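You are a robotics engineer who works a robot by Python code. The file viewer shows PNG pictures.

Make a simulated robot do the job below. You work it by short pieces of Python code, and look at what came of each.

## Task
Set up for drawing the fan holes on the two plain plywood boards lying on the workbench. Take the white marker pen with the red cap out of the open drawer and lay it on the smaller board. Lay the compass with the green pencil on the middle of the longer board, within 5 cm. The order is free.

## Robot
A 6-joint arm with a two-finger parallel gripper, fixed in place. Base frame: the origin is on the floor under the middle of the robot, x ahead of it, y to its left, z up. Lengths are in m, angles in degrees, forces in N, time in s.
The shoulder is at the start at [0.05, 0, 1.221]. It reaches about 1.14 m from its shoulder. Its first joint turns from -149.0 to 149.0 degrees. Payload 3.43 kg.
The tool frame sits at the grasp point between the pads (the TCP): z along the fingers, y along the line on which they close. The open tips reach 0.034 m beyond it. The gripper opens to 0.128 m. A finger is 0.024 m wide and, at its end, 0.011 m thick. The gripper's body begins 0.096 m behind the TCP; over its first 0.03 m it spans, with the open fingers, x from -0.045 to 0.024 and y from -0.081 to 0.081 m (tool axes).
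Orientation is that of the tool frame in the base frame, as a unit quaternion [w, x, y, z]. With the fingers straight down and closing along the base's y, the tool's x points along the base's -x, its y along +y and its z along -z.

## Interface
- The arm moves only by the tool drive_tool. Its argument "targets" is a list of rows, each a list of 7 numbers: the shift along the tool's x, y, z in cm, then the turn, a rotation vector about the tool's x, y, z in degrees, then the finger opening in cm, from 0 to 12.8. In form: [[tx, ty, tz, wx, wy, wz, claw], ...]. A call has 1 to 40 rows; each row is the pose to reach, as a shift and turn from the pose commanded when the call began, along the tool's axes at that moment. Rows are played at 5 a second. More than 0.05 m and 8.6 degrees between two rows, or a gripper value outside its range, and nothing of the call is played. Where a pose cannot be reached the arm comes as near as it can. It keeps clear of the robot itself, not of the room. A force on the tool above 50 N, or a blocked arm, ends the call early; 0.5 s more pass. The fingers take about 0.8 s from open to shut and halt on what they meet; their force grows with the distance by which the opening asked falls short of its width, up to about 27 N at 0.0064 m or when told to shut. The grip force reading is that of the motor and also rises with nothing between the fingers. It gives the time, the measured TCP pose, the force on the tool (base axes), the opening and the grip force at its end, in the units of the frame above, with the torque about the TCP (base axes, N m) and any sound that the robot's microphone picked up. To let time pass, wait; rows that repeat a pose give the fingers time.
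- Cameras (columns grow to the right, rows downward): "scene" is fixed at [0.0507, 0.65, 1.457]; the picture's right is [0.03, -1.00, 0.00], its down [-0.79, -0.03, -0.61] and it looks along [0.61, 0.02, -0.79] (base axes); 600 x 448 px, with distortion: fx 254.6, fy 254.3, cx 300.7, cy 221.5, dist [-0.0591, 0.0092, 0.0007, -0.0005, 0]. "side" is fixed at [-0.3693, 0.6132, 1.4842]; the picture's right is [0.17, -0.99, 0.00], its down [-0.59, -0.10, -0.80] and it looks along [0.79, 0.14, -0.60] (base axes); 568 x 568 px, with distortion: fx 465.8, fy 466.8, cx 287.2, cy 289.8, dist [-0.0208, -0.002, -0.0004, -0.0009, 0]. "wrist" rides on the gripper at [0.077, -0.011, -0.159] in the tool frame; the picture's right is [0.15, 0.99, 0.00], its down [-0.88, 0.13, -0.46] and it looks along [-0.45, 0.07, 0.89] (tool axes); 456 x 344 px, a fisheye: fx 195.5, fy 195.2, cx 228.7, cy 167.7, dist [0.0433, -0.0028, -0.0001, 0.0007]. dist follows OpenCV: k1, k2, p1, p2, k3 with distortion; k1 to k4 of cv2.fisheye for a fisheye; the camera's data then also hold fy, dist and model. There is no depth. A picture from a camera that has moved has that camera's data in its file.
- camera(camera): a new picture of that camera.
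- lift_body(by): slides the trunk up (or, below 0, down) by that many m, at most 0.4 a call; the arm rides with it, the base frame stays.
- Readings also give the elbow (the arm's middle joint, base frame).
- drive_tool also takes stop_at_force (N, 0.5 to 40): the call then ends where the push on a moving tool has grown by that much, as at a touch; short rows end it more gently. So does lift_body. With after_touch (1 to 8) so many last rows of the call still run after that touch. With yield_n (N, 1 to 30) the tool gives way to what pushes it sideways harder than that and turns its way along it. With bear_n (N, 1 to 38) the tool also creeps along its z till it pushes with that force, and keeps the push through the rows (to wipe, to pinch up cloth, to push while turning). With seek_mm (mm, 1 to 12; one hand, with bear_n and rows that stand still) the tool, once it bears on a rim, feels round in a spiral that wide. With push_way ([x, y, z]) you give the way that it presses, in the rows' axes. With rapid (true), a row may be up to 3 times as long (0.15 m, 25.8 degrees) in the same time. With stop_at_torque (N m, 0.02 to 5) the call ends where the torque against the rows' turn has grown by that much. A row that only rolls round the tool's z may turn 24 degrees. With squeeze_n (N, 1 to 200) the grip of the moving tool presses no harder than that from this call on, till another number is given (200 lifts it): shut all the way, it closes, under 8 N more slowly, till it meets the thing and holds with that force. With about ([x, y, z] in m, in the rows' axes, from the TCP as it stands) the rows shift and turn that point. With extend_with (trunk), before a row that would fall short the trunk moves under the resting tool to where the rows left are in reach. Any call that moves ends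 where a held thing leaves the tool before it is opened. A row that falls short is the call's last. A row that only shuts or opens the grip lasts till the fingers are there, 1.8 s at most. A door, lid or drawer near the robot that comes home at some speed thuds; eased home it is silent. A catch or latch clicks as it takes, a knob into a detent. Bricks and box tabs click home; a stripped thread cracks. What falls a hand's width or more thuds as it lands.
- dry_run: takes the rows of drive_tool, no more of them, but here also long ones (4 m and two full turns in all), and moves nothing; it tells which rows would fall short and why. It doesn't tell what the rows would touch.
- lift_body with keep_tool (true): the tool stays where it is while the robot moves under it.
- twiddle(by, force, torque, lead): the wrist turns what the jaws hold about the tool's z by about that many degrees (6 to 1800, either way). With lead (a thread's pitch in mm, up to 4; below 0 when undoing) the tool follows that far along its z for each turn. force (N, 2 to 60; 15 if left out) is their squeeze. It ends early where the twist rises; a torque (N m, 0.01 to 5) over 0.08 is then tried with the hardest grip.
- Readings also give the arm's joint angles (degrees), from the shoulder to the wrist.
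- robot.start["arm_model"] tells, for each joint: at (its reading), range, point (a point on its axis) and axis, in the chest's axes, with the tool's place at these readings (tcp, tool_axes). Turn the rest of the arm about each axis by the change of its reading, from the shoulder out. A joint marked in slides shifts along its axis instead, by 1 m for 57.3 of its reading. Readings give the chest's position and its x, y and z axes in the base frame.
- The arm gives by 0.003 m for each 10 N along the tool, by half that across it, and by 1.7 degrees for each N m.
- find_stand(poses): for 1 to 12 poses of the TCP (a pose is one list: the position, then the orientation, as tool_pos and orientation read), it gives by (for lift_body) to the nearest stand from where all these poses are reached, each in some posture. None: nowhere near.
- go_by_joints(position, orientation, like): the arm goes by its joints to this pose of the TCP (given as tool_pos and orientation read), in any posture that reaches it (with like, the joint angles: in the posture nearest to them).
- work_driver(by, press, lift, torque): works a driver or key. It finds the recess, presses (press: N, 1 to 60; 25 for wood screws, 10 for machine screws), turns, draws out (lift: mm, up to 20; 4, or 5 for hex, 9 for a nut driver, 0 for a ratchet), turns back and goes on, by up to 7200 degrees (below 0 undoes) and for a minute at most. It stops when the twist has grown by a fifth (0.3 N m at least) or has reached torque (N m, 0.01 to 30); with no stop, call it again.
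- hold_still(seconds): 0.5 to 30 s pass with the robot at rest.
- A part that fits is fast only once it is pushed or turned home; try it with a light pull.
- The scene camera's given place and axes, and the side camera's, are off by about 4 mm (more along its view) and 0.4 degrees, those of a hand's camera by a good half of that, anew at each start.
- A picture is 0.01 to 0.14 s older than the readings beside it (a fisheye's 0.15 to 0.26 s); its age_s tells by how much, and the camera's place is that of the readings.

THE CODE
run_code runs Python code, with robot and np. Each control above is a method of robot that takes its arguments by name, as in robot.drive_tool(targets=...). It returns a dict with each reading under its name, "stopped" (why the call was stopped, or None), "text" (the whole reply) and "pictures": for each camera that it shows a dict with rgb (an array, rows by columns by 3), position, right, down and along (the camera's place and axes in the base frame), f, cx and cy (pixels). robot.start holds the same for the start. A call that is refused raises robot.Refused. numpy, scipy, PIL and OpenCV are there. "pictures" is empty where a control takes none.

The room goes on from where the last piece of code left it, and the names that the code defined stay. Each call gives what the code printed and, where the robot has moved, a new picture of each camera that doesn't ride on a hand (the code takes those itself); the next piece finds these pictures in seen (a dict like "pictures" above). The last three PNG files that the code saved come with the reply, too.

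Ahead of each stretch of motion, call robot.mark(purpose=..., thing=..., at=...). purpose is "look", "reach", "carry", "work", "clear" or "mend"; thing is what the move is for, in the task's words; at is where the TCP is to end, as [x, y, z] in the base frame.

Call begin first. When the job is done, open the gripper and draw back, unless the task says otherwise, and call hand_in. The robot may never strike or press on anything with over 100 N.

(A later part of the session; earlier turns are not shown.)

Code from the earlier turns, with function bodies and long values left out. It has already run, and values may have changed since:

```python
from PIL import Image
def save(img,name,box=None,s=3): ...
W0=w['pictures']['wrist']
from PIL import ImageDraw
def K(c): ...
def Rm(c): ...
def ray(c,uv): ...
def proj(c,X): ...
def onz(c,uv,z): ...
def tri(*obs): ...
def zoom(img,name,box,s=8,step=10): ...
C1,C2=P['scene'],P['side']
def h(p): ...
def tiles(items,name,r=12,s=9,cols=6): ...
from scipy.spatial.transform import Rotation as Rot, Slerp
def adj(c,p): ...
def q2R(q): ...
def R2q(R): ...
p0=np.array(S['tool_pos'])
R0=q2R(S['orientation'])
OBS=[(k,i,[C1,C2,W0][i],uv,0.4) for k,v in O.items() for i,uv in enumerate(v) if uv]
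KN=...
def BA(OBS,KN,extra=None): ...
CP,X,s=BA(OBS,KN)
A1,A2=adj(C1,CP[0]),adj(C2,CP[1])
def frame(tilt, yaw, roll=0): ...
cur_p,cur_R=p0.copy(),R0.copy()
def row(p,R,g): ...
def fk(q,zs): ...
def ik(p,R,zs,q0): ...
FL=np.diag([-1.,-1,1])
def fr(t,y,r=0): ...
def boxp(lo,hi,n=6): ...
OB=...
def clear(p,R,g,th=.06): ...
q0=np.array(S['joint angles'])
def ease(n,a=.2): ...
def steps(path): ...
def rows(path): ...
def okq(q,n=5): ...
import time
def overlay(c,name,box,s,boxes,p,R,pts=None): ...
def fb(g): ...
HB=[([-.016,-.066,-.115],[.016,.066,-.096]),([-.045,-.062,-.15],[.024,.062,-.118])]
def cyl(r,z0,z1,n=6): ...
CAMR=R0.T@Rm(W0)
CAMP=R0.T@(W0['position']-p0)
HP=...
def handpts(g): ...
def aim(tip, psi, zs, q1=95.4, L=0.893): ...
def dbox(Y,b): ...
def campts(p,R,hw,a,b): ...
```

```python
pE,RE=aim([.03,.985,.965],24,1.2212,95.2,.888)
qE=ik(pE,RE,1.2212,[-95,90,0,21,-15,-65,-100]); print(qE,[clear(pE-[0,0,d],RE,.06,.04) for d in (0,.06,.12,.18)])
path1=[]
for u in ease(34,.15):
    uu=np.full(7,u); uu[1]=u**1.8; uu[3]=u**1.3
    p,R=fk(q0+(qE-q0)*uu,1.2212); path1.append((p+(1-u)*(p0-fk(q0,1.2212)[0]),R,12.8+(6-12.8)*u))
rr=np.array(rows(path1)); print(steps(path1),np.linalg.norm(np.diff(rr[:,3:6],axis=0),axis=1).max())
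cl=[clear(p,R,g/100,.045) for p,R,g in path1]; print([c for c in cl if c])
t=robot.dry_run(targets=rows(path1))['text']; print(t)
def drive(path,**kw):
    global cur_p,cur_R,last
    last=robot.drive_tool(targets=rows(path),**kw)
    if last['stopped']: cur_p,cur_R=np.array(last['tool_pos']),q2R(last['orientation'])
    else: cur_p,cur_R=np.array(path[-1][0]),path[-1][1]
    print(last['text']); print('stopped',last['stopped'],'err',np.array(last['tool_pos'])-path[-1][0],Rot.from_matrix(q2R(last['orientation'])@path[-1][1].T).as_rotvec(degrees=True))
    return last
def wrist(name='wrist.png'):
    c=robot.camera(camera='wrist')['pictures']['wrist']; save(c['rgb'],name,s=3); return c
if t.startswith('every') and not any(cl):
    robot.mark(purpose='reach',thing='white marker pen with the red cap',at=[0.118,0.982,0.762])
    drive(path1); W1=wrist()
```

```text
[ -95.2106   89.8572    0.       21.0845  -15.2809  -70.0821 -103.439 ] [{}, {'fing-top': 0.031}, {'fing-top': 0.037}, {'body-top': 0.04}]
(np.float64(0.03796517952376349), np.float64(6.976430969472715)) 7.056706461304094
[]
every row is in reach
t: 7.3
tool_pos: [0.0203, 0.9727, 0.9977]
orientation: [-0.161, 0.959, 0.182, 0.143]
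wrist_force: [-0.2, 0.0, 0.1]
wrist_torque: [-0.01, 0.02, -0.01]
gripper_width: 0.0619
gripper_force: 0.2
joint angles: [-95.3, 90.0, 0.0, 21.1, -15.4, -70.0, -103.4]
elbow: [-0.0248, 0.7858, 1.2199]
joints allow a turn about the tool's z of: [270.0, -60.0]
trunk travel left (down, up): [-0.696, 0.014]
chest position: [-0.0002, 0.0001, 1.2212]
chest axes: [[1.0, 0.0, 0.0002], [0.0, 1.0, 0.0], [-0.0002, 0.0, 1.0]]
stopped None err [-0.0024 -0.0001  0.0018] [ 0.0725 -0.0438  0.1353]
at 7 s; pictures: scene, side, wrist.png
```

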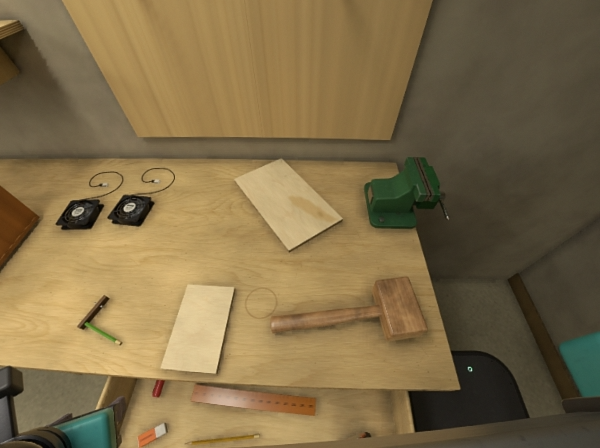

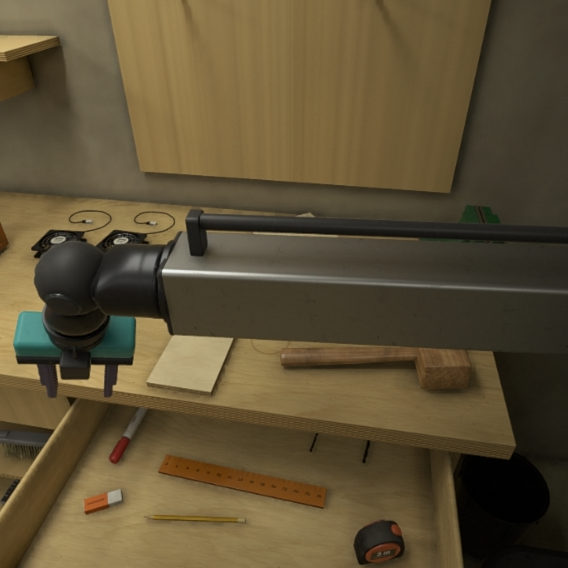

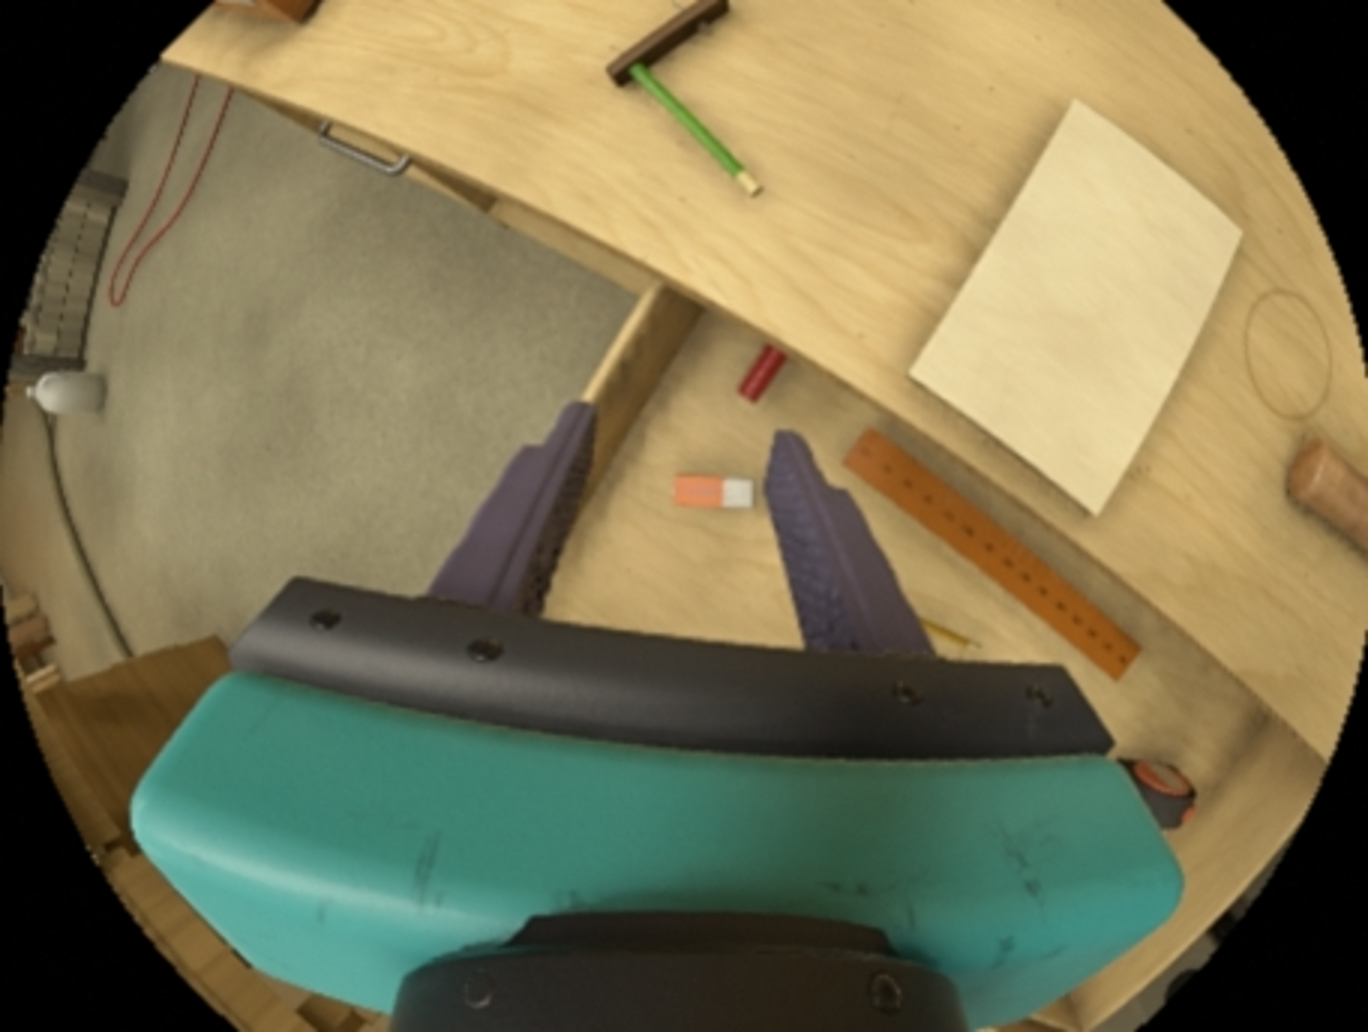

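```python
Sd=adj(seen['side'],CP[1]); sh=np.array([.05,0,1.2212]); el=np.array(last['elbow']); a=(el-sh)/np.linalg.norm(el-sh); n=np.cross(a,[0,0,1])
for uv in [(300,237),(300,280),(300,342),(560,243),(560,289),(560,353)]:
    o,d=ray(Sd,uv); print(uv,[ (w,round(float((o+d*((sh-o)@n+w)/(d@n))[2]-1.2205),4)) for w in (-.04,-.035,-.03,.03,.035,.04)])
def t3(p): return ((p[0]+.5)/3-.5,(p[1]+.5)/3-.5)
O1={'sb1':t3((1075,99)),'sb2':t3((1243,232)),'sb3':t3((1095,514)),'sb4':t3((909,372)),'ruler1':t3((844,460)),'ruler2':t3((1120,680)),'comp pencil':t3((756,190)),'eraser':t3((753,479))}
tiles([(k,W1,v) for k,v in O1.items()],'a.png')
zoom(W1['rgb'],'b.png',(185,0,285,145),8)
```

```text
(300, 237) [(-0.04, 0.0797), (-0.035, 0.0768), (-0.03, 0.0739), (0.03, 0.039), (0.035, 0.0361), (0.04, 0.0332)]
(300, 280) [(-0.04, 0.0383), (-0.035, 0.0347), (-0.03, 0.0312), (0.03, -0.0115), (0.035, -0.015), (0.04, -0.0186)]
(300, 342) [(-0.04, -0.0323), (-0.035, -0.037), (-0.03, -0.0416), (0.03, -0.0976), (0.035, -0.1023), (0.04, -0.1069)]
(560, 243) [(-0.04, 0.0837), (-0.035, 0.0808), (-0.03, 0.078), (0.03, 0.0438), (0.035, 0.041), (0.04, 0.0382)]
(560, 289) [(-0.04, 0.0409), (-0.035, 0.0374), (-0.03, 0.0339), (0.03, -0.0083), (0.035, -0.0118), (0.04, -0.0154)]
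(560, 353) [(-0.04, -0.0297), (-0.035, -0.0343), (-0.03, -0.0389), (0.03, -0.0944), (0.035, -0.099), (0.04, -0.1036)]
at 7 s; pictures: a.png, b.png
```

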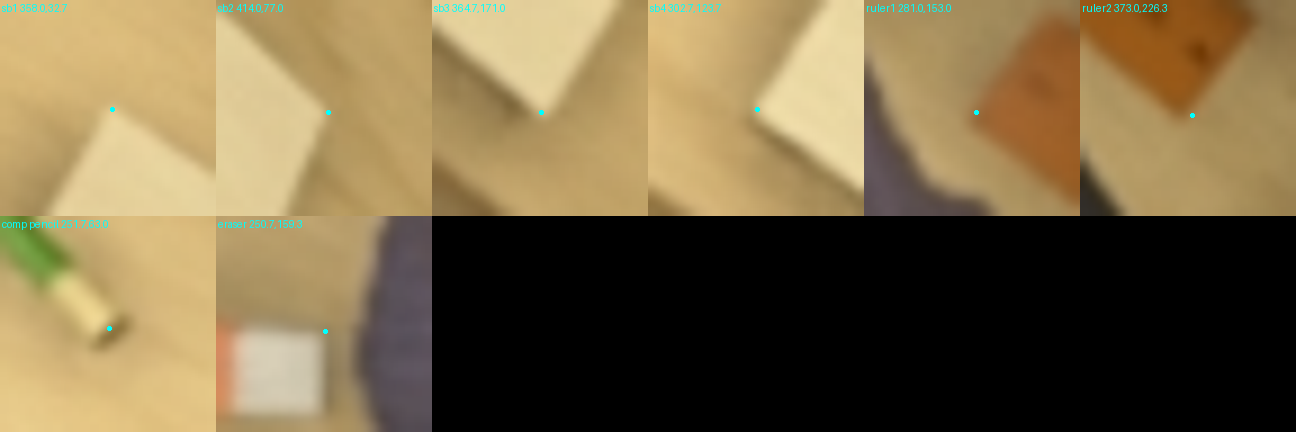

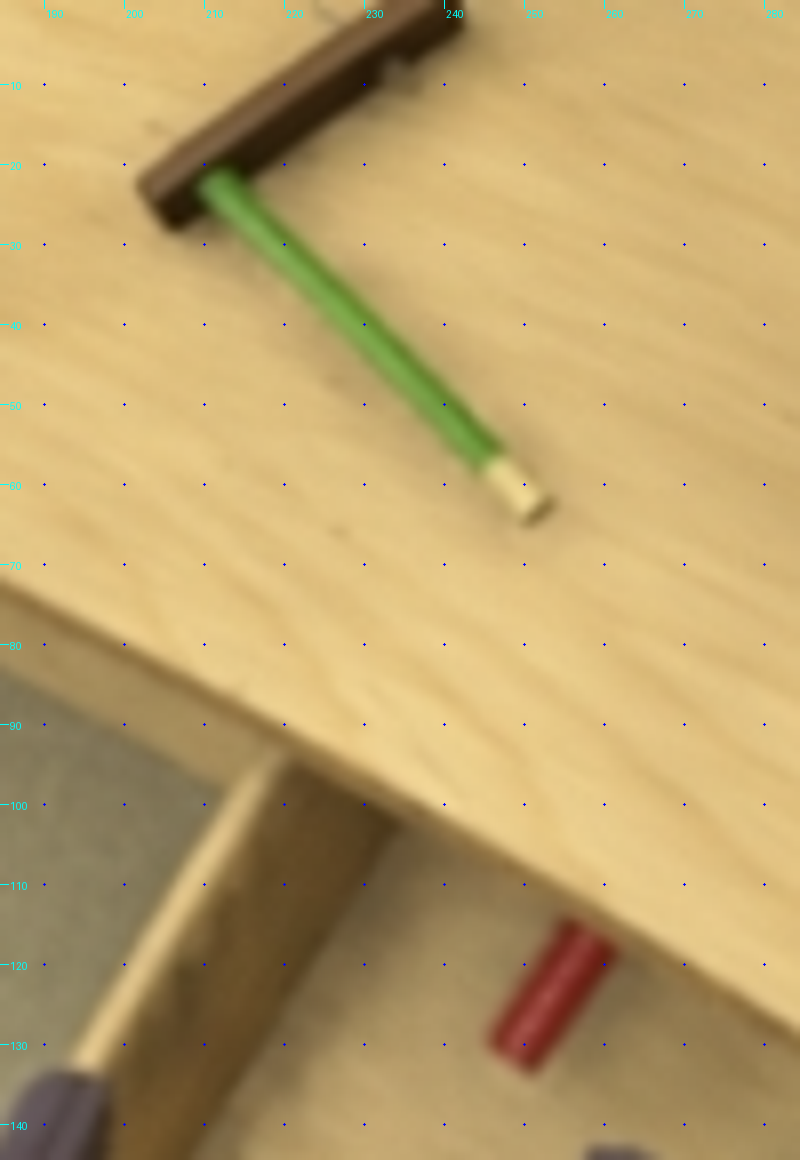

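```python
O1={'sb1':(357.9,32.2),'sb2':(414.2,77.2),'sb3':(365.1,171.9),'sb4':(302.0,124.3),'ruler1':(280.2,153.7),'ruler2':(372.3,227.0),'comp pencil':(251.8,63.3),'eraser':(250.3,159.3)}
OBS+= [(k,2,W1,v,.4) for k,v in O1.items()]
OBS+= [('proot',0,C1,(85.8,322.8),.7),('proot',1,C2,(61,337.5),.7),('proot',2,W1,(211,22),.7),('cap',0,C1,(155.2,396.3),.6),('cap',1,C2,(113,459.3),.6),('cap',2,W1,(248,132),.6)]
CP,X,s=BA(OBS,KN); print(CP,s.cost,len(s.fun))
for k,v in X.items(): print(k,v)
A1,A2=adj(C1,CP[0]),adj(C2,CP[1]); B1=adj(W1,CP[2])
zm=X['cap'][2]
for uv in [(113,459),(125.5,438),(142.5,407)]: print('marker',onz(A2,uv,zm))
print('cap w',onz(B1,(245,130),zm),onz(B1,(251,134),zm),onz(B1,(258.5,116),zm))
print('body w',onz(A2,(130,421),zm),onz(A2,(138.3,422),zm))
print('edge',[onz(B1,uv,.9005) for uv in [(190,74),(240,100),(280,125.5)]])
print('wall top',[ (z,onz(B1,(208,112),z)[1],onz(A1,(100.5,401),z)[1]) for z in (.81,.82,.83,.84)])
o,d=ray(A2,(142,407)); nn=np.array([d[2],0,-d[0]]); nn/=np.linalg.norm(nn); oo=o.copy()
def unseen(p,R,g): return round(float(min(((p+Pn@R.T-oo)@nn)[(p+Pn@R.T)[:,2]<.865].min(initial=1) for Pn in handpts(g).values())),3)
for yt in (.998,.99):
  for xt in (.11,.13,.145,.16):
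    for psi in (20,24,28):
        p,R=aim([xt,yt,.739],psi,1.02,95.4,.893)
        print(yt,xt,psi,'roll %.1f'%(np.degrees(np.arcsin(-R[2,1]))),{k:v for k,v in clear(p,R,.06,.025).items() if 'floor' not in k},unseen(p,R,.06))
```

```text
[[-0.0022 -0.0002 -0.0062  0.0022 -0.0013  0.0019]
 [ 0.002  -0.001  -0.0028 -0.0001  0.0016  0.0018]
 [ 0.002   0.0009 -0.002  -0.0037  0.0004 -0.0027]] 24.13559253906517 142
bench corner [0.0867 0.3509 0.9008]
bolt [0.4804 0.4482 0.9202]
cap [0.0612 1.0073 0.7365]
comp pencil [0.1456 1.0326 0.9042]
eraser [0.0118 0.9704 0.7337]
lb1 [0.6359 0.8841 0.9116]
lb2 [0.7411 0.7421 0.9116]
lb3 [0.4853 0.5522 0.9116]
lb4 [0.3798 0.6943 0.9115]
pencil end [-0.0015  0.7456  0.7271]
proot [0.1804 1.1266 0.9091]
ruler1 [0.0579 0.9212 0.7281]
ruler2 [0.042  0.6206 0.7281]
sb1 [0.2798 0.9241 0.9116]
sb2 [0.2774 0.8131 0.9116]
sb3 [0.1019 0.817  0.9115]
sb4 [0.1042 0.928  0.9115]
marker [0.062  1.0075 0.7365]
marker [0.1083 1.0049 0.7365]
marker [0.1835 1.0035 0.7365]
cap w [0.061  1.0162 0.7365] [0.0604 1.     0.7365] [0.1036 1.0072 0.7365]
body w [0.1467 1.0135 0.7365] [0.1473 0.9964 0.7365]
edge [array([0.0893, 1.1097, 0.9005]), array([0.0902, 1.0187, 0.9005]), array([0.0883, 0.952 , 0.9005])]
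wall top [(0.81, np.float64(1.085179479361237), np.float64(1.089646664104374)), (0.82, np.float64(1.0813294738181813), np.float64(1.0829355277748591)), (0.83, np.float64(1.0774794682751256), np.float64(1.076224391445344)), (0.84, np.float64(1.07362946273207), np.float64(1.069513255115829))]
0.998 0.11 20 roll 14.7 {'body-top': 0.02} 0.02
0.998 0.11 24 roll 11.5 {'body-top': 0.015} 0.015
0.998 0.11 28 roll 8.3 {'body-top': 0.01, 'fing-top': 0.023} 0.01
0.998 0.13 20 roll 14.3 {'body-top': 0.018, 'cam-sb': 0.024} 0.017
0.998 0.13 24 roll 10.5 {'body-top': 0.013, 'fing-top': 0.024} 0.011
0.998 0.13 28 roll 6.6 {'body-top': 0.007, 'fing-top': 0.02} 0.006
0.998 0.145 20 roll 14.2 {'body-top': 0.019, 'cam-top': 0.022, 'cam-sb': 0.02} 0.013
0.998 0.145 24 roll 9.9 {'body-top': 0.013, 'body-rail': 0.022, 'cam-sb': 0.025} 0.008
0.998 0.145 28 roll 5.4 {'body-top': 0.007, 'body-rail': 0.019, 'fing-top': 0.022} 0.003
0.998 0.16 20 roll 14.6 {'body-top': 0.023, 'body-rail': 0.025, 'cam-top': 0.015, 'cam-sb': 0.015, 'wr-top': 0.022} 0.001
0.998 0.16 24 roll 9.5 {'body-top': 0.017, 'body-rail': 0.018, 'cam-top': 0.018, 'cam-sb': 0.02, 'wr-top': 0.021} -0.003
0.998 0.16 28 roll 4.1 {'body-top': 0.01, 'body-rail': 0.013, 'cam-top': 0.022, 'wr-top': 0.021, 'fing-rail': 0.023} -0.007
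0.99 0.11 20 roll 12.4 {'body-top': 0.018} 0.017
0.99 0.11 24 roll 9.4 {'body-top': 0.013, 'fing-top': 0.024} 0.013
0.99 0.11 28 roll 6.2 {'body-top': 0.008, 'fing-top': 0.02} 0.008
0.99 0.13 20 roll 11.8 {'body-top': 0.015, 'fing-top': 0.025} 0.014
0.99 0.13 24 roll 8.1 {'body-top': 0.009, 'fing-top': 0.021} 0.009
0.99 0.13 28 roll 4.4 {'body-top': 0.004, 'fing-top': 0.017} 0.003
0.99 0.145 20 roll 11.5 {'body-top': 0.015, 'cam-sb': 0.022} 0.011
0.99 0.145 24 roll 7.3 {'body-top': 0.009, 'body-rail': 0.022, 'fing-top': 0.022} 0.005
0.99 0.145 28 roll 2.9 {'body-top': 0.004, 'body-rail': 0.019, 'fing-top': 0.018} 0.0
0.99 0.16 20 roll 11.5 {'body-top': 0.018, 'body-rail': 0.021, 'cam-top': 0.019, 'cam-sb': 0.017, 'wr-top': 0.022} -0.001
0.99 0.16 24 roll 6.6 {'body-top': 0.012, 'body-rail': 0.016, 'cam-top': 0.021, 'cam-sb': 0.022, 'wr-top': 0.021} -0.005
0.99 0.16 28 roll 1.4 {'body-top': 0.005, 'body-rail': 0.012, 'cam-top': 0.024, 'wr-top': 0.021, 'fing-top': 0.023, 'fing-rail': 0.021} -0.009
at 7 s; pictures: none, as the robot has not moved
```

```python
pG,RG=aim([.14,1.006,.739],26.5,1.021,95.4,.894)
robot.mark(purpose='reach',thing='white marker pen with the red cap',at=[float(v) for v in pG])
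last=robot.lift_body(by=-0.2); print(last['text'])
cur_p=cur_p-[0,0,.2]
W2=wrist()
```

```text
t: 10.4
tool_pos: [0.021, 0.973, 0.798]
orientation: [-0.162, 0.959, 0.182, 0.144]
wrist_force: [-0.8, -0.1, -0.7]
wrist_torque: [-0.02, -0.01, -0.03]
gripper_width: 0.0619
gripper_force: 0.0
joint angles: [-95.3, 89.8, 0.0, 21.1, -15.4, -69.9, -103.3]
elbow: [-0.0203, 0.7853, 1.0221]
trunk travel left (down, up): [-0.496, 0.214]
chest position: [-0.0003, 0.0009, 1.0232]
chest axes: [[1.0, 0.0, 0.0003], [0.0, 1.0, -0.0002], [-0.0003, 0.0002, 1.0]]
at 11 s; pictures: scene, side, wrist.png
```

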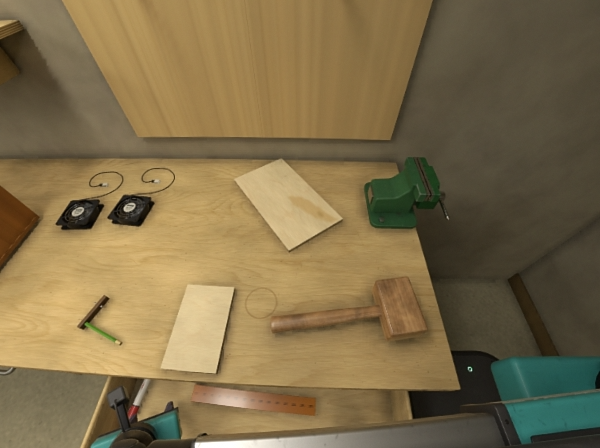

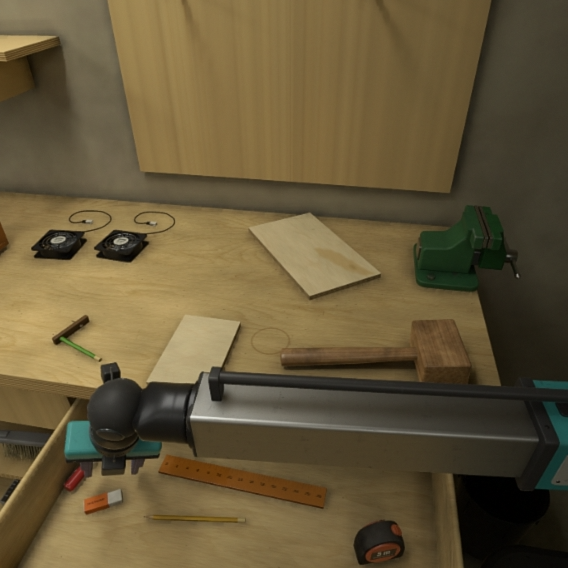

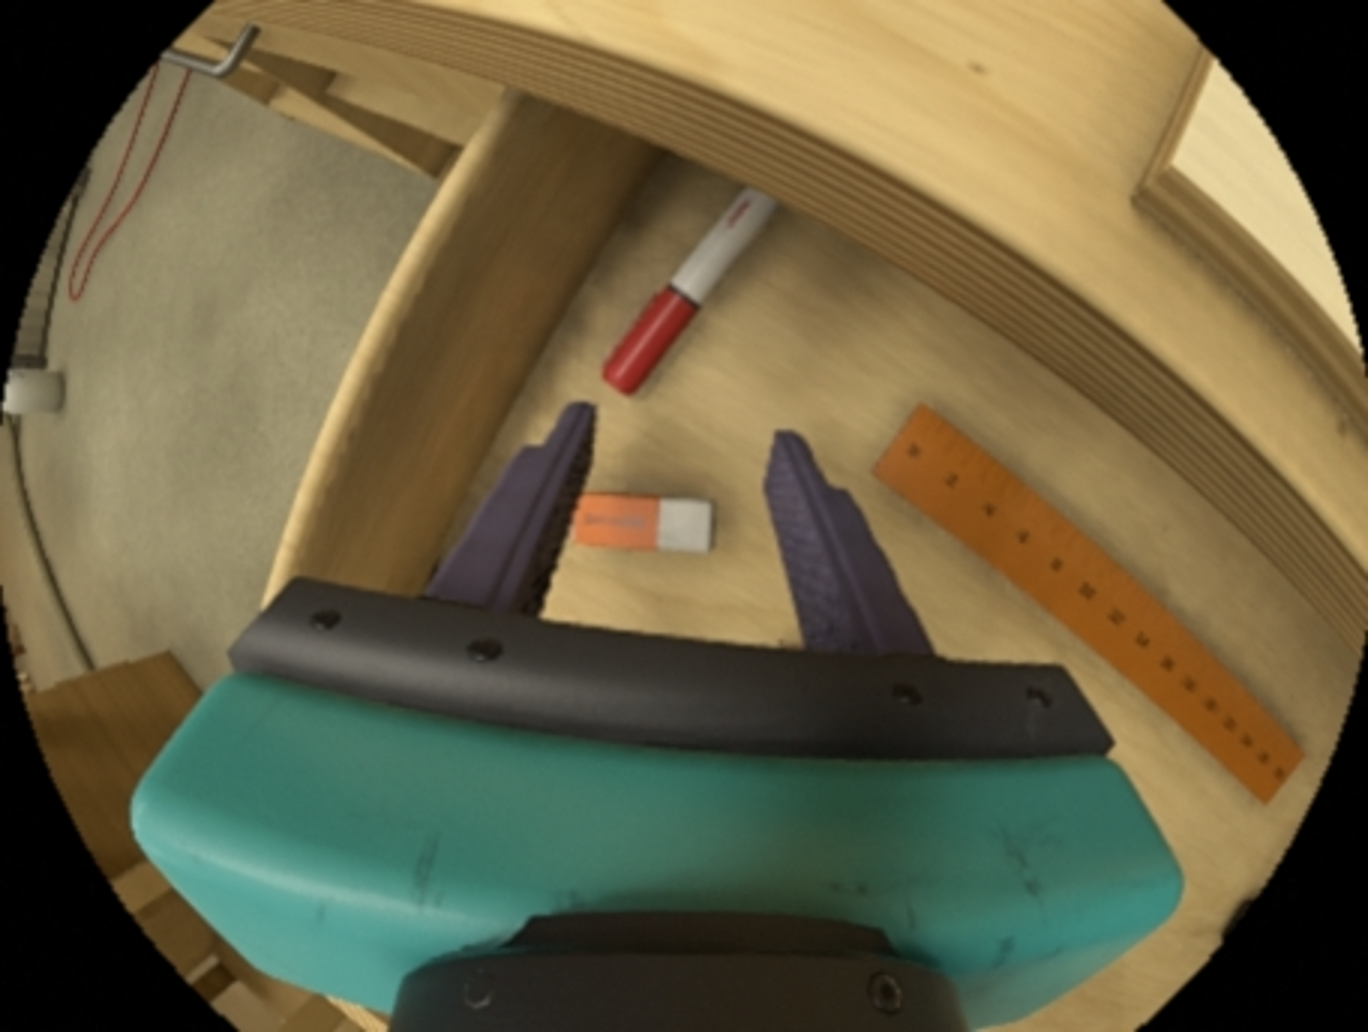

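```python
O2={'cap':t3((616,384)),'ruler1':t3((873,469)),'ruler2':t3((1265,804)),'eraser':t3((711,501)),'sb4':t3((1167,165))}
tiles([(k,W2,v) for k,v in O2.items()],'a.png')
zoom(W2['rgb'],'b.png',(180,20,300,145),8)
OBS2=OBS+[(k,2,W2,v,.6) for k,v in O2.items()]
CP,X,s=BA(OBS2,KN); print(CP,s.cost,len(s.fun))
for k,v in X.items(): print(k,v)
A1,A2=adj(C1,CP[0]),adj(C2,CP[1]); B1=adj(W1,CP[2]); B2=adj(W2,CP[2]); zm=X['cap'][2]
for uv in [(616,384),(683,295),(669,286),(697,304),(762,196),(748,190),(777,203)]: print('marker',onz(B2,t3(uv),zm))
def onx(c,uv,x): o,d=ray(c,uv); return o+d*(x-o[0])/d[0]
for uv in [(600,122),(762,196),(1000,340)]: print('lower',[onx(B2,t3(uv),x) for x in (.086,.089)])
for uv in [(600,60),(800,150),(1050,305)]: print('upper',onz(B2,t3(uv),.9005))
```

```text
[[-0.0014 -0.0008 -0.0065  0.0014 -0.0025  0.0008]
 [ 0.0026 -0.0006 -0.0038 -0.0002  0.0009  0.0007]
 [ 0.0011 -0.0006 -0.0015 -0.0079  0.0014 -0.0013]] 140.9290730895883 152
bench corner [0.087  0.3499 0.9002]
bolt [0.4812 0.4479 0.9196]
cap [0.0557 1.0046 0.7426]
comp pencil [0.1453 1.0332 0.9032]
eraser [0.011 0.97  0.733]
lb1 [0.6368 0.8849 0.9106]
lb2 [0.7425 0.7429 0.9107]
lb3 [0.4863 0.5522 0.9106]
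lb4 [0.3804 0.6943 0.9106]
pencil end [-0.0021  0.7452  0.7263]
proot [0.1797 1.1269 0.9085]
ruler1 [0.0576 0.921  0.7274]
ruler2 [0.0416 0.6199 0.7274]
sb1 [0.2798 0.9247 0.9104]
sb2 [0.2777 0.8134 0.9104]
sb3 [0.1018 0.8171 0.9104]
sb4 [0.1039 0.9283 0.9103]
marker [0.032  1.0269 0.7426]
marker [0.0771 1.0222 0.7426]
marker [0.0775 1.0293 0.7426]
marker [0.0767 1.0152 0.7426]
marker [0.1293 1.0167 0.7426]
marker [0.1289 1.0231 0.7426]
marker [0.1296 1.0098 0.7426]
lower [array([0.086 , 1.0148, 0.8698]), array([0.089 , 1.0207, 0.8611])]
lower [array([0.086 , 0.9778, 0.8697]), array([0.089 , 0.9805, 0.8609])]
lower [array([0.086 , 0.9287, 0.8691]), array([0.089 , 0.9271, 0.8602])]
upper [0.0846 1.0005 0.9005]
upper [0.0836 0.9675 0.9005]
upper [0.083  0.931  0.9005]
at 11 s; pictures: a.png, b.png
```

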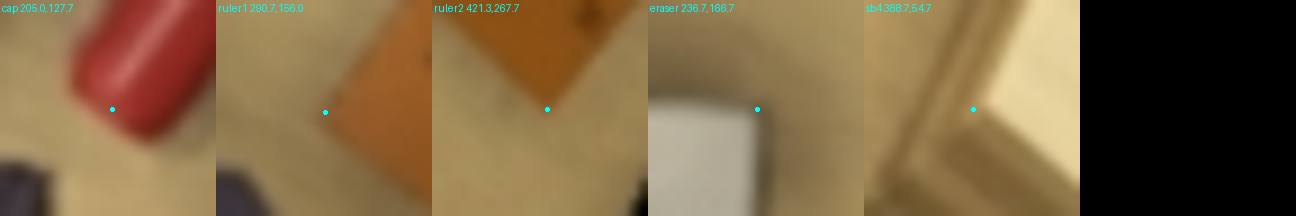

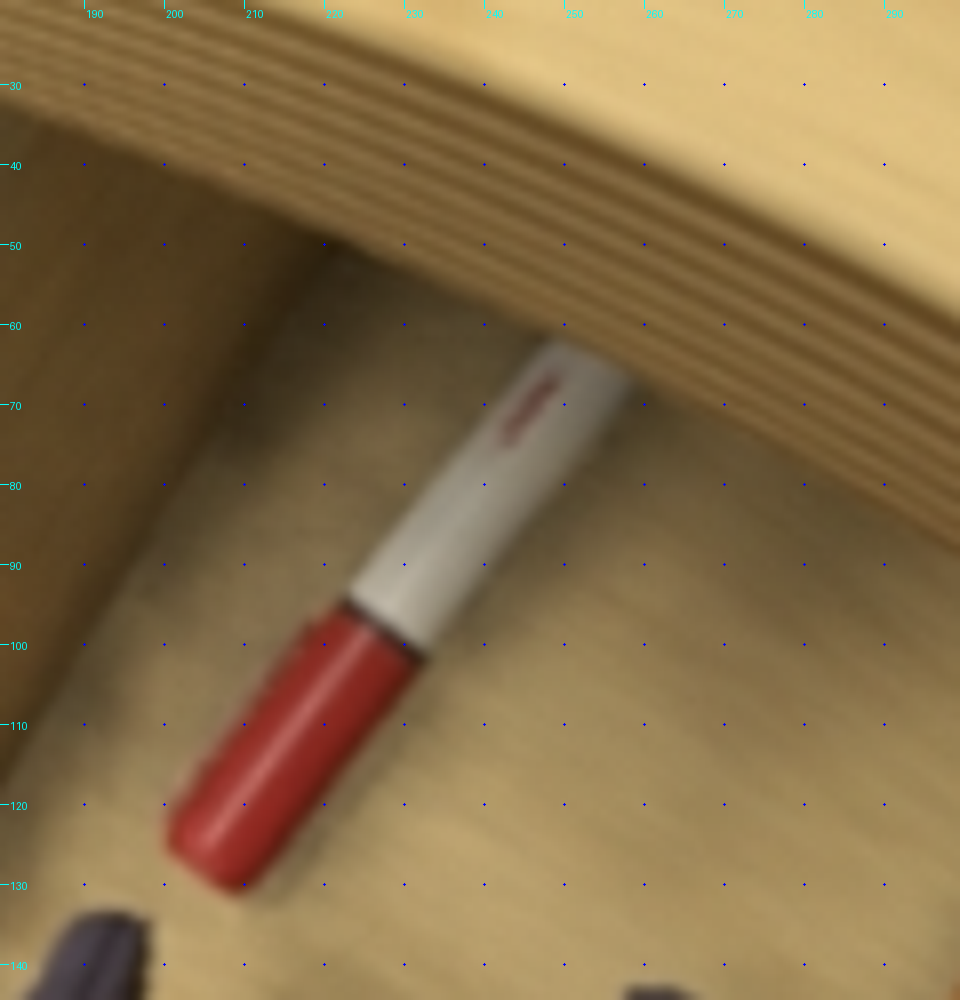

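```python
O2.pop('cap'); O2['sb4']=(389.8,54.4); O2['eraser']=(236.3,166.5); O2['ruler1']=(290,156.6); O2['ruler2']=(421.5,268.2)
OBS2=OBS+[(k,2,W2,v,.6) for k,v in O2.items()]
CP,X,s=BA(OBS2,KN); print(CP,s.cost,len(s.fun))
for k,v in X.items(): print(k,v)
A1,A2=adj(C1,CP[0]),adj(C2,CP[1]); B1=adj(W1,CP[2]); B2=adj(W2,CP[2])
def cam(n): return adj(robot.camera(camera=n)['pictures'][n],CP[['scene','side','wrist'].index(n)])
time.sleep(1)
N1,N2,N3=cam('scene'),cam('side'),cam('wrist')
def red(c,box):
    a=c['rgb'].astype(float); m=(a[...,0]>2.3*a[...,1])&(a[...,0]>60)&(a[...,1]<1.5*a[...,2]+8); mm=np.zeros_like(m); mm[box[1]:box[3],box[0]:box[2]]=1
    v,u=np.nonzero(m&mm); return np.array([u.mean(),v.mean()]),len(u)
print(red(B2,(180,80,260,140)),red(N3,(180,80,260,140)))
zm=X['cap'][2]
for uv in [(204.5,127.7),(227.5,98),(222.7,94.5),(232.5,101.7),(253.3,64.3),(248,62),(258.5,66.7),(200,124.5),(209.3,131.5)]: print('marker',onz(B2,uv,zm))
print('wall',[onz(B2,t3(uv),.726) for uv in [(668,152),(560,310),(470,490)]])
for uv in [(600,122),(762,196),(1000,340)]: print('lower',[onx(B2,t3(uv),x) for x in (.086,.089)])
for uv in [(220,23),(260,38.5),(295,55.5)]: print('upper',onz(B2,uv,.9005))
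zoom(N1['rgb'],'a.png',(60,280,240,448),6)
zoom(N2['rgb'],'b.png',(20,300,200,530),5)
```

```text
[[-0.002  -0.0004 -0.0062  0.0021 -0.0016  0.001 ]
 [ 0.0023 -0.0004 -0.003   0.0004  0.0013  0.0007]
 [ 0.0011 -0.0004 -0.0014 -0.007   0.0024 -0.0017]] 26.981583580821585 150
bench corner [0.087  0.3504 0.9006]
bolt [0.4809 0.4481 0.9201]
cap [0.0609 1.0071 0.7359]
comp pencil [0.1456 1.033  0.9032]
eraser [0.0115 0.9698 0.7334]
lb1 [0.636  0.8845 0.9114]
lb2 [0.7416 0.7425 0.9115]
lb3 [0.4858 0.5522 0.9114]
lb4 [0.3801 0.6942 0.9113]
pencil end [-0.0015  0.7451  0.7266]
proot [0.1801 1.1267 0.9084]
ruler1 [0.0576 0.9207 0.7282]
ruler2 [0.0418 0.62   0.7283]
sb1 [0.28   0.9244 0.9107]
sb2 [0.2779 0.8133 0.9107]
sb3 [0.102  0.817  0.9106]
sb4 [0.1041 0.9279 0.9106]
(array([215.7983, 113.8494]), 352) (array([197.8765, 119.9969]), 324)
marker [0.0312 1.0295 0.7359]
marker [0.0781 1.024  0.7359]
marker [0.079  1.0319 0.7359]
marker [0.0772 1.016  0.7359]
marker [0.1324 1.0195 0.7359]
marker [0.132  1.027  0.7359]
marker [0.1327 1.0121 0.7359]
marker [0.0316 1.037  0.7359]
marker [0.0303 1.0214 0.7359]
wall [array([0.1348, 1.071 , 0.726 ]), array([0.0461, 1.0746, 0.726 ]), array([-0.05 ,  1.071,  0.726])]
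lower [array([0.086 , 1.0147, 0.8698]), array([0.089 , 1.0205, 0.861 ])]
lower [array([0.086 , 0.9776, 0.8696]), array([0.089 , 0.9803, 0.8609])]
lower [array([0.086 , 0.9286, 0.8691]), array([0.089 , 0.927 , 0.8603])]
upper [0.0863 0.9907 0.9005]
upper [0.0868 0.972  0.9005]
upper [0.087  0.9569 0.9005]
at 11 s; pictures: a.png, b.png
```

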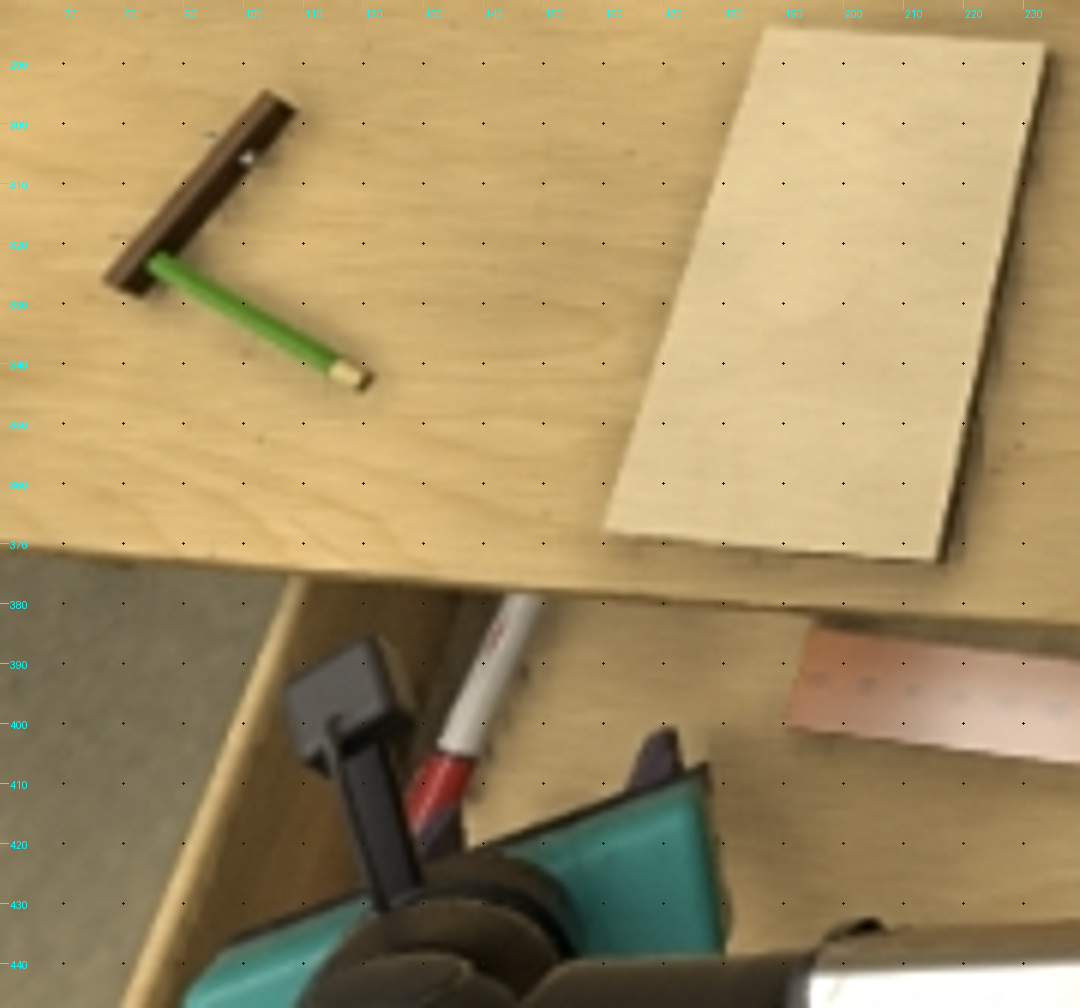

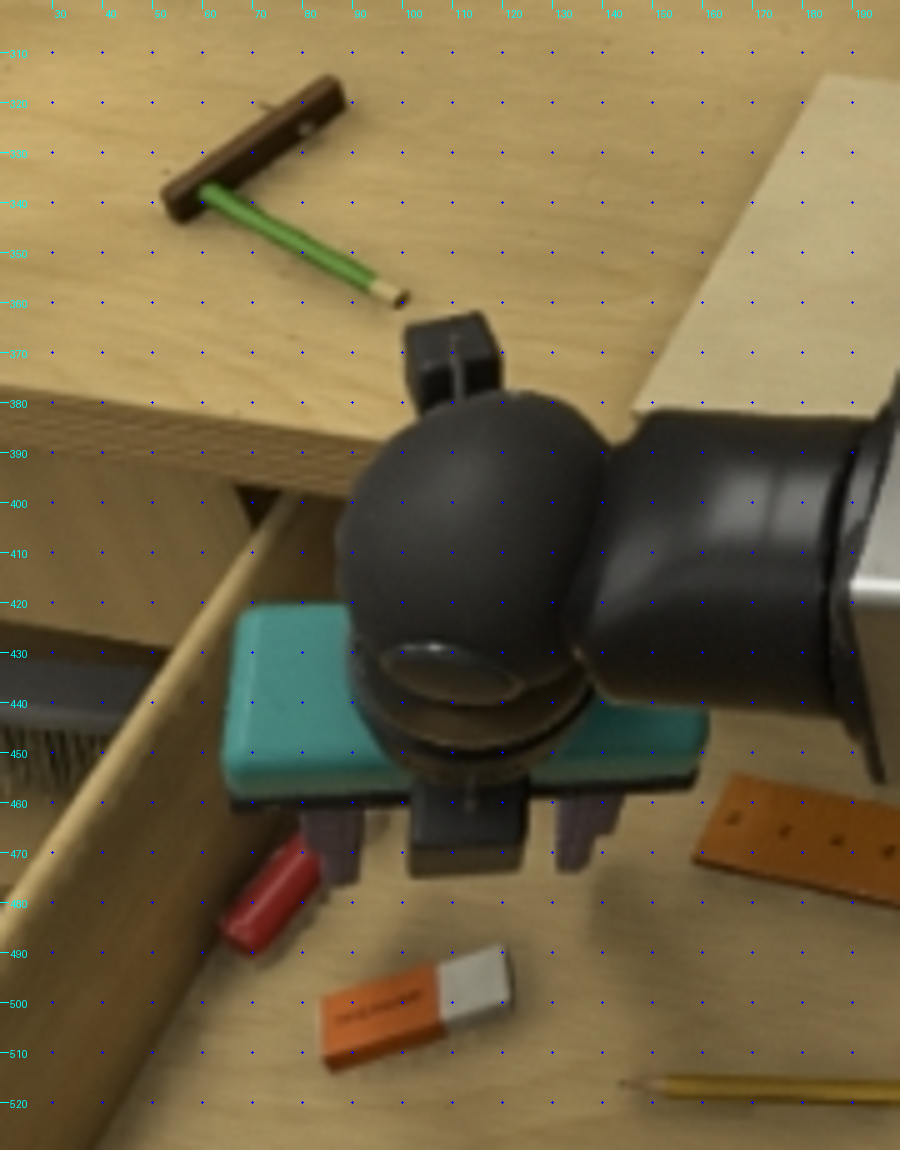

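```python
time.sleep(2)
N3b=cam('wrist'); N1=cam('scene'); N2=cam('side')
print(red(N3,(150,80,260,160)),red(N3b,(150,80,260,160)))
zoom(N3b['rgb'],'b.png',(150,30,280,160),8)
print(onz(N2,(67.5,486.5),zm),onz(N1,(135.7,405),zm),onz(N1,(146.8,379),zm))
```

```text
(array([197.8765, 119.9969]), 324) (array([197.9475, 119.929 ]), 324)
[-0.0027  1.0602  0.7359] [0.04   1.0479 0.7359] [0.0959 1.041  0.7359]
at 11 s; pictures: b.png
```

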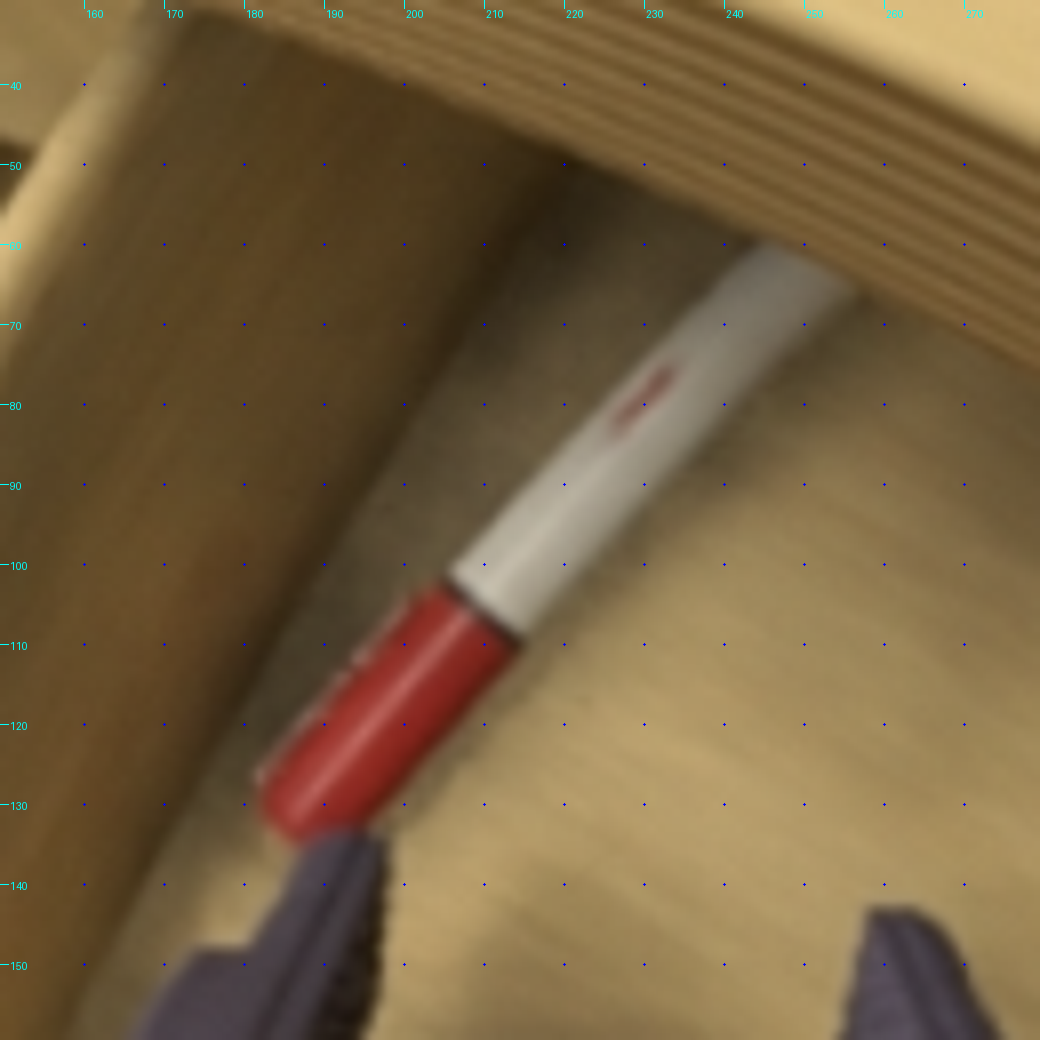

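```python
for uv in [(185.7,133),(210,105.7),(205.3,101.5),(214.7,110),(251,62.5),(245.5,59.5),(256.5,65.3),(230,79.5),(181.5,126.5)]: print('marker',uv,onz(N3b,uv,zm))
print(tri((N3b,(210,105.7)),(N1,(135.7,405))),tri((N3b,(185.7,133)),(N2,(67.5,486.5))))
OB['wallL']=([-.3,1.072,.7],[.5,1.09,.83]); OB['top']=([.087,.35,.866],[.76,2,.9])
for xt,yt in [(.06,1.046),(.08,1.042),(.10,1.039),(.12,1.035),(.135,1.03)]:
    for psi in (-10,10,25,35,45):
        p,R=aim([xt,yt,.739],psi,1.023,95.4,.894)
        print(xt,yt,psi,'roll %.1f'%(np.degrees(np.arcsin(-R[2,1]))),{k:v for k,v in clear(p,R,.04,.025).items() if 'floor' not in k})
```

```text
marker (185.7, 133) [0.0123 1.0483 0.7359]
marker (210, 105.7) [0.0587 1.0384 0.7359]
marker (205.3, 101.5) [0.0603 1.047  0.7359]
marker (214.7, 110) [0.057  1.03   0.7359]
marker (251, 62.5) [0.1332 1.0232 0.7359]
marker (245.5, 59.5) [0.1335 1.0315 0.7359]
marker (256.5, 65.3) [0.1332 1.0152 0.7359]
marker (230, 79.5) [0.1004 1.0343 0.7359]
marker (181.5, 126.5) [0.0165 1.0582 0.7359]
(array([0.0483, 0.9997, 0.829 ]), [0.0077, 0.0077]) (array([0.0071, 1.0641, 0.7163]), [0.0069, 0.0069])
0.06 1.046 -10 roll 39.4 {'cam-top': 0.003, 'cam-sb': 0.018, 'fing-wallL': 0.0}
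0.06 1.046 10 roll 33.7 {'cam-top': 0.011, 'cam-sb': 0.021, 'fing-wallL': 0.0}
0.06 1.046 25 roll 26.4 {'cam-top': 0.024, 'fing-wallL': 0.0}
0.06 1.046 35 roll 19.9 {'fing-wallL': 0.0}
0.06 1.046 45 roll 12.3 {'body-top': 0.022, 'fing-wallL': 0.0}
0.08 1.042 -10 roll 40.4 {'cam-top': 0.0, 'cam-sb': 0.016, 'fing-wallL': 0.002}
0.08 1.042 10 roll 33.3 {'cam-top': 0.011, 'cam-sb': 0.017, 'fing-wallL': 0.003}
0.08 1.042 25 roll 24.6 {'cam-top': 0.024, 'fing-wallL': 0.003}
0.08 1.042 35 roll 17.0 {'body-top': 0.025, 'fing-wallL': 0.002}
0.08 1.042 45 roll 8.3 {'body-top': 0.014, 'fing-wallL': 0.003}
0.1 1.039 -10 roll 42.3 {'body-top': 0.02, 'cam-top': 0.0, 'cam-sb': 0.013, 'fing-wallL': 0.005}
0.1 1.039 10 roll 33.7 {'cam-top': 0.008, 'cam-sb': 0.013, 'fing-wallL': 0.006}
0.1 1.039 25 roll 23.3 {'cam-top': 0.021, 'fing-wallL': 0.006}
0.1 1.039 35 roll 14.4 {'body-top': 0.019, 'fing-wallL': 0.005}
0.1 1.039 45 roll 4.2 {'body-top': 0.008, 'fing-wallL': 0.006}
0.12 1.035 -10 roll 44.5 {'body-top': 0.011, 'cam-top': 0.0, 'cam-sb': 0.01, 'fing-top': 0.023, 'fing-wallL': 0.01}
0.12 1.035 10 roll 34.3 {'cam-top': 0.003, 'cam-sb': 0.01, 'fing-wallL': 0.009}
0.12 1.035 25 roll 22.0 {'cam-top': 0.017, 'cam-sb': 0.022, 'fing-wallL': 0.01}
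0.12 1.035 35 roll 11.3 {'body-top': 0.016, 'fing-wallL': 0.009}
0.12 1.035 45 roll -0.5 {'body-top': 0.003, 'body-rail': 0.021, 'fing-top': 0.024, 'fing-wallL': 0.01}
0.135 1.03 -10 roll 46.1 {'body-top': 0.004, 'cam-top': 0.0, 'cam-sb': 0.008, 'fing-top': 0.02, 'fing-wallL': 0.015}
0.135 1.03 10 roll 34.6 {'body-top': 0.02, 'cam-top': 0.0, 'cam-sb': 0.008, 'fing-wallL': 0.014}
0.135 1.03 25 roll 20.4 {'cam-top': 0.014, 'cam-sb': 0.019, 'fing-wallL': 0.015}
0.135 1.03 35 roll 8.2 {'body-top': 0.014, 'body-rail': 0.021, 'cam-top': 0.025, 'fing-wallL': 0.014}
0.135 1.03 45 roll -5.0 {'body-top': 0.001, 'body-rail': 0.015, 'fing-top': 0.023, 'fing-wallL': 0.014}
at 11 s; pictures: none, as the robot has not moved
```

```python
last=robot.hold_still(seconds=1.0); print(last['text'])
N3=cam('wrist'); N1=cam('scene'); N2=cam('side')
zoom(N3['rgb'],'b.png',(140,30,280,170),8)
zoom(N1['rgb'],'a.png',(80,360,180,448),10)
zoom(N2['rgb'],'c.png',(30,440,130,530),10)
```

```text
t: 11.5
tool_pos: [0.0211, 0.973, 0.7977]
orientation: [-0.161, 0.959, 0.181, 0.144]
wrist_force: [0.4, 0.2, -0.6]
mean force: [-0.09, 0.32, 0.02]
wrist_torque: [0.06, 0.0, 0.01]
gripper_width: 0.0619
gripper_force: 0.0
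joint angles: [-95.3, 89.8, 0.0, 21.1, -15.4, -69.9, -103.3]
elbow: [-0.0231, 0.7852, 1.0202]
trunk travel left (down, up): [-0.496, 0.214]
chest position: [-0.0002, 0.0008, 1.0232]
chest axes: [[1.0, 0.0, 0.0002], [0.0, 1.0, -0.0001], [-0.0002, 0.0001, 1.0]]
at 12 s; pictures: scene, side, b.png, a.png, c.png
```

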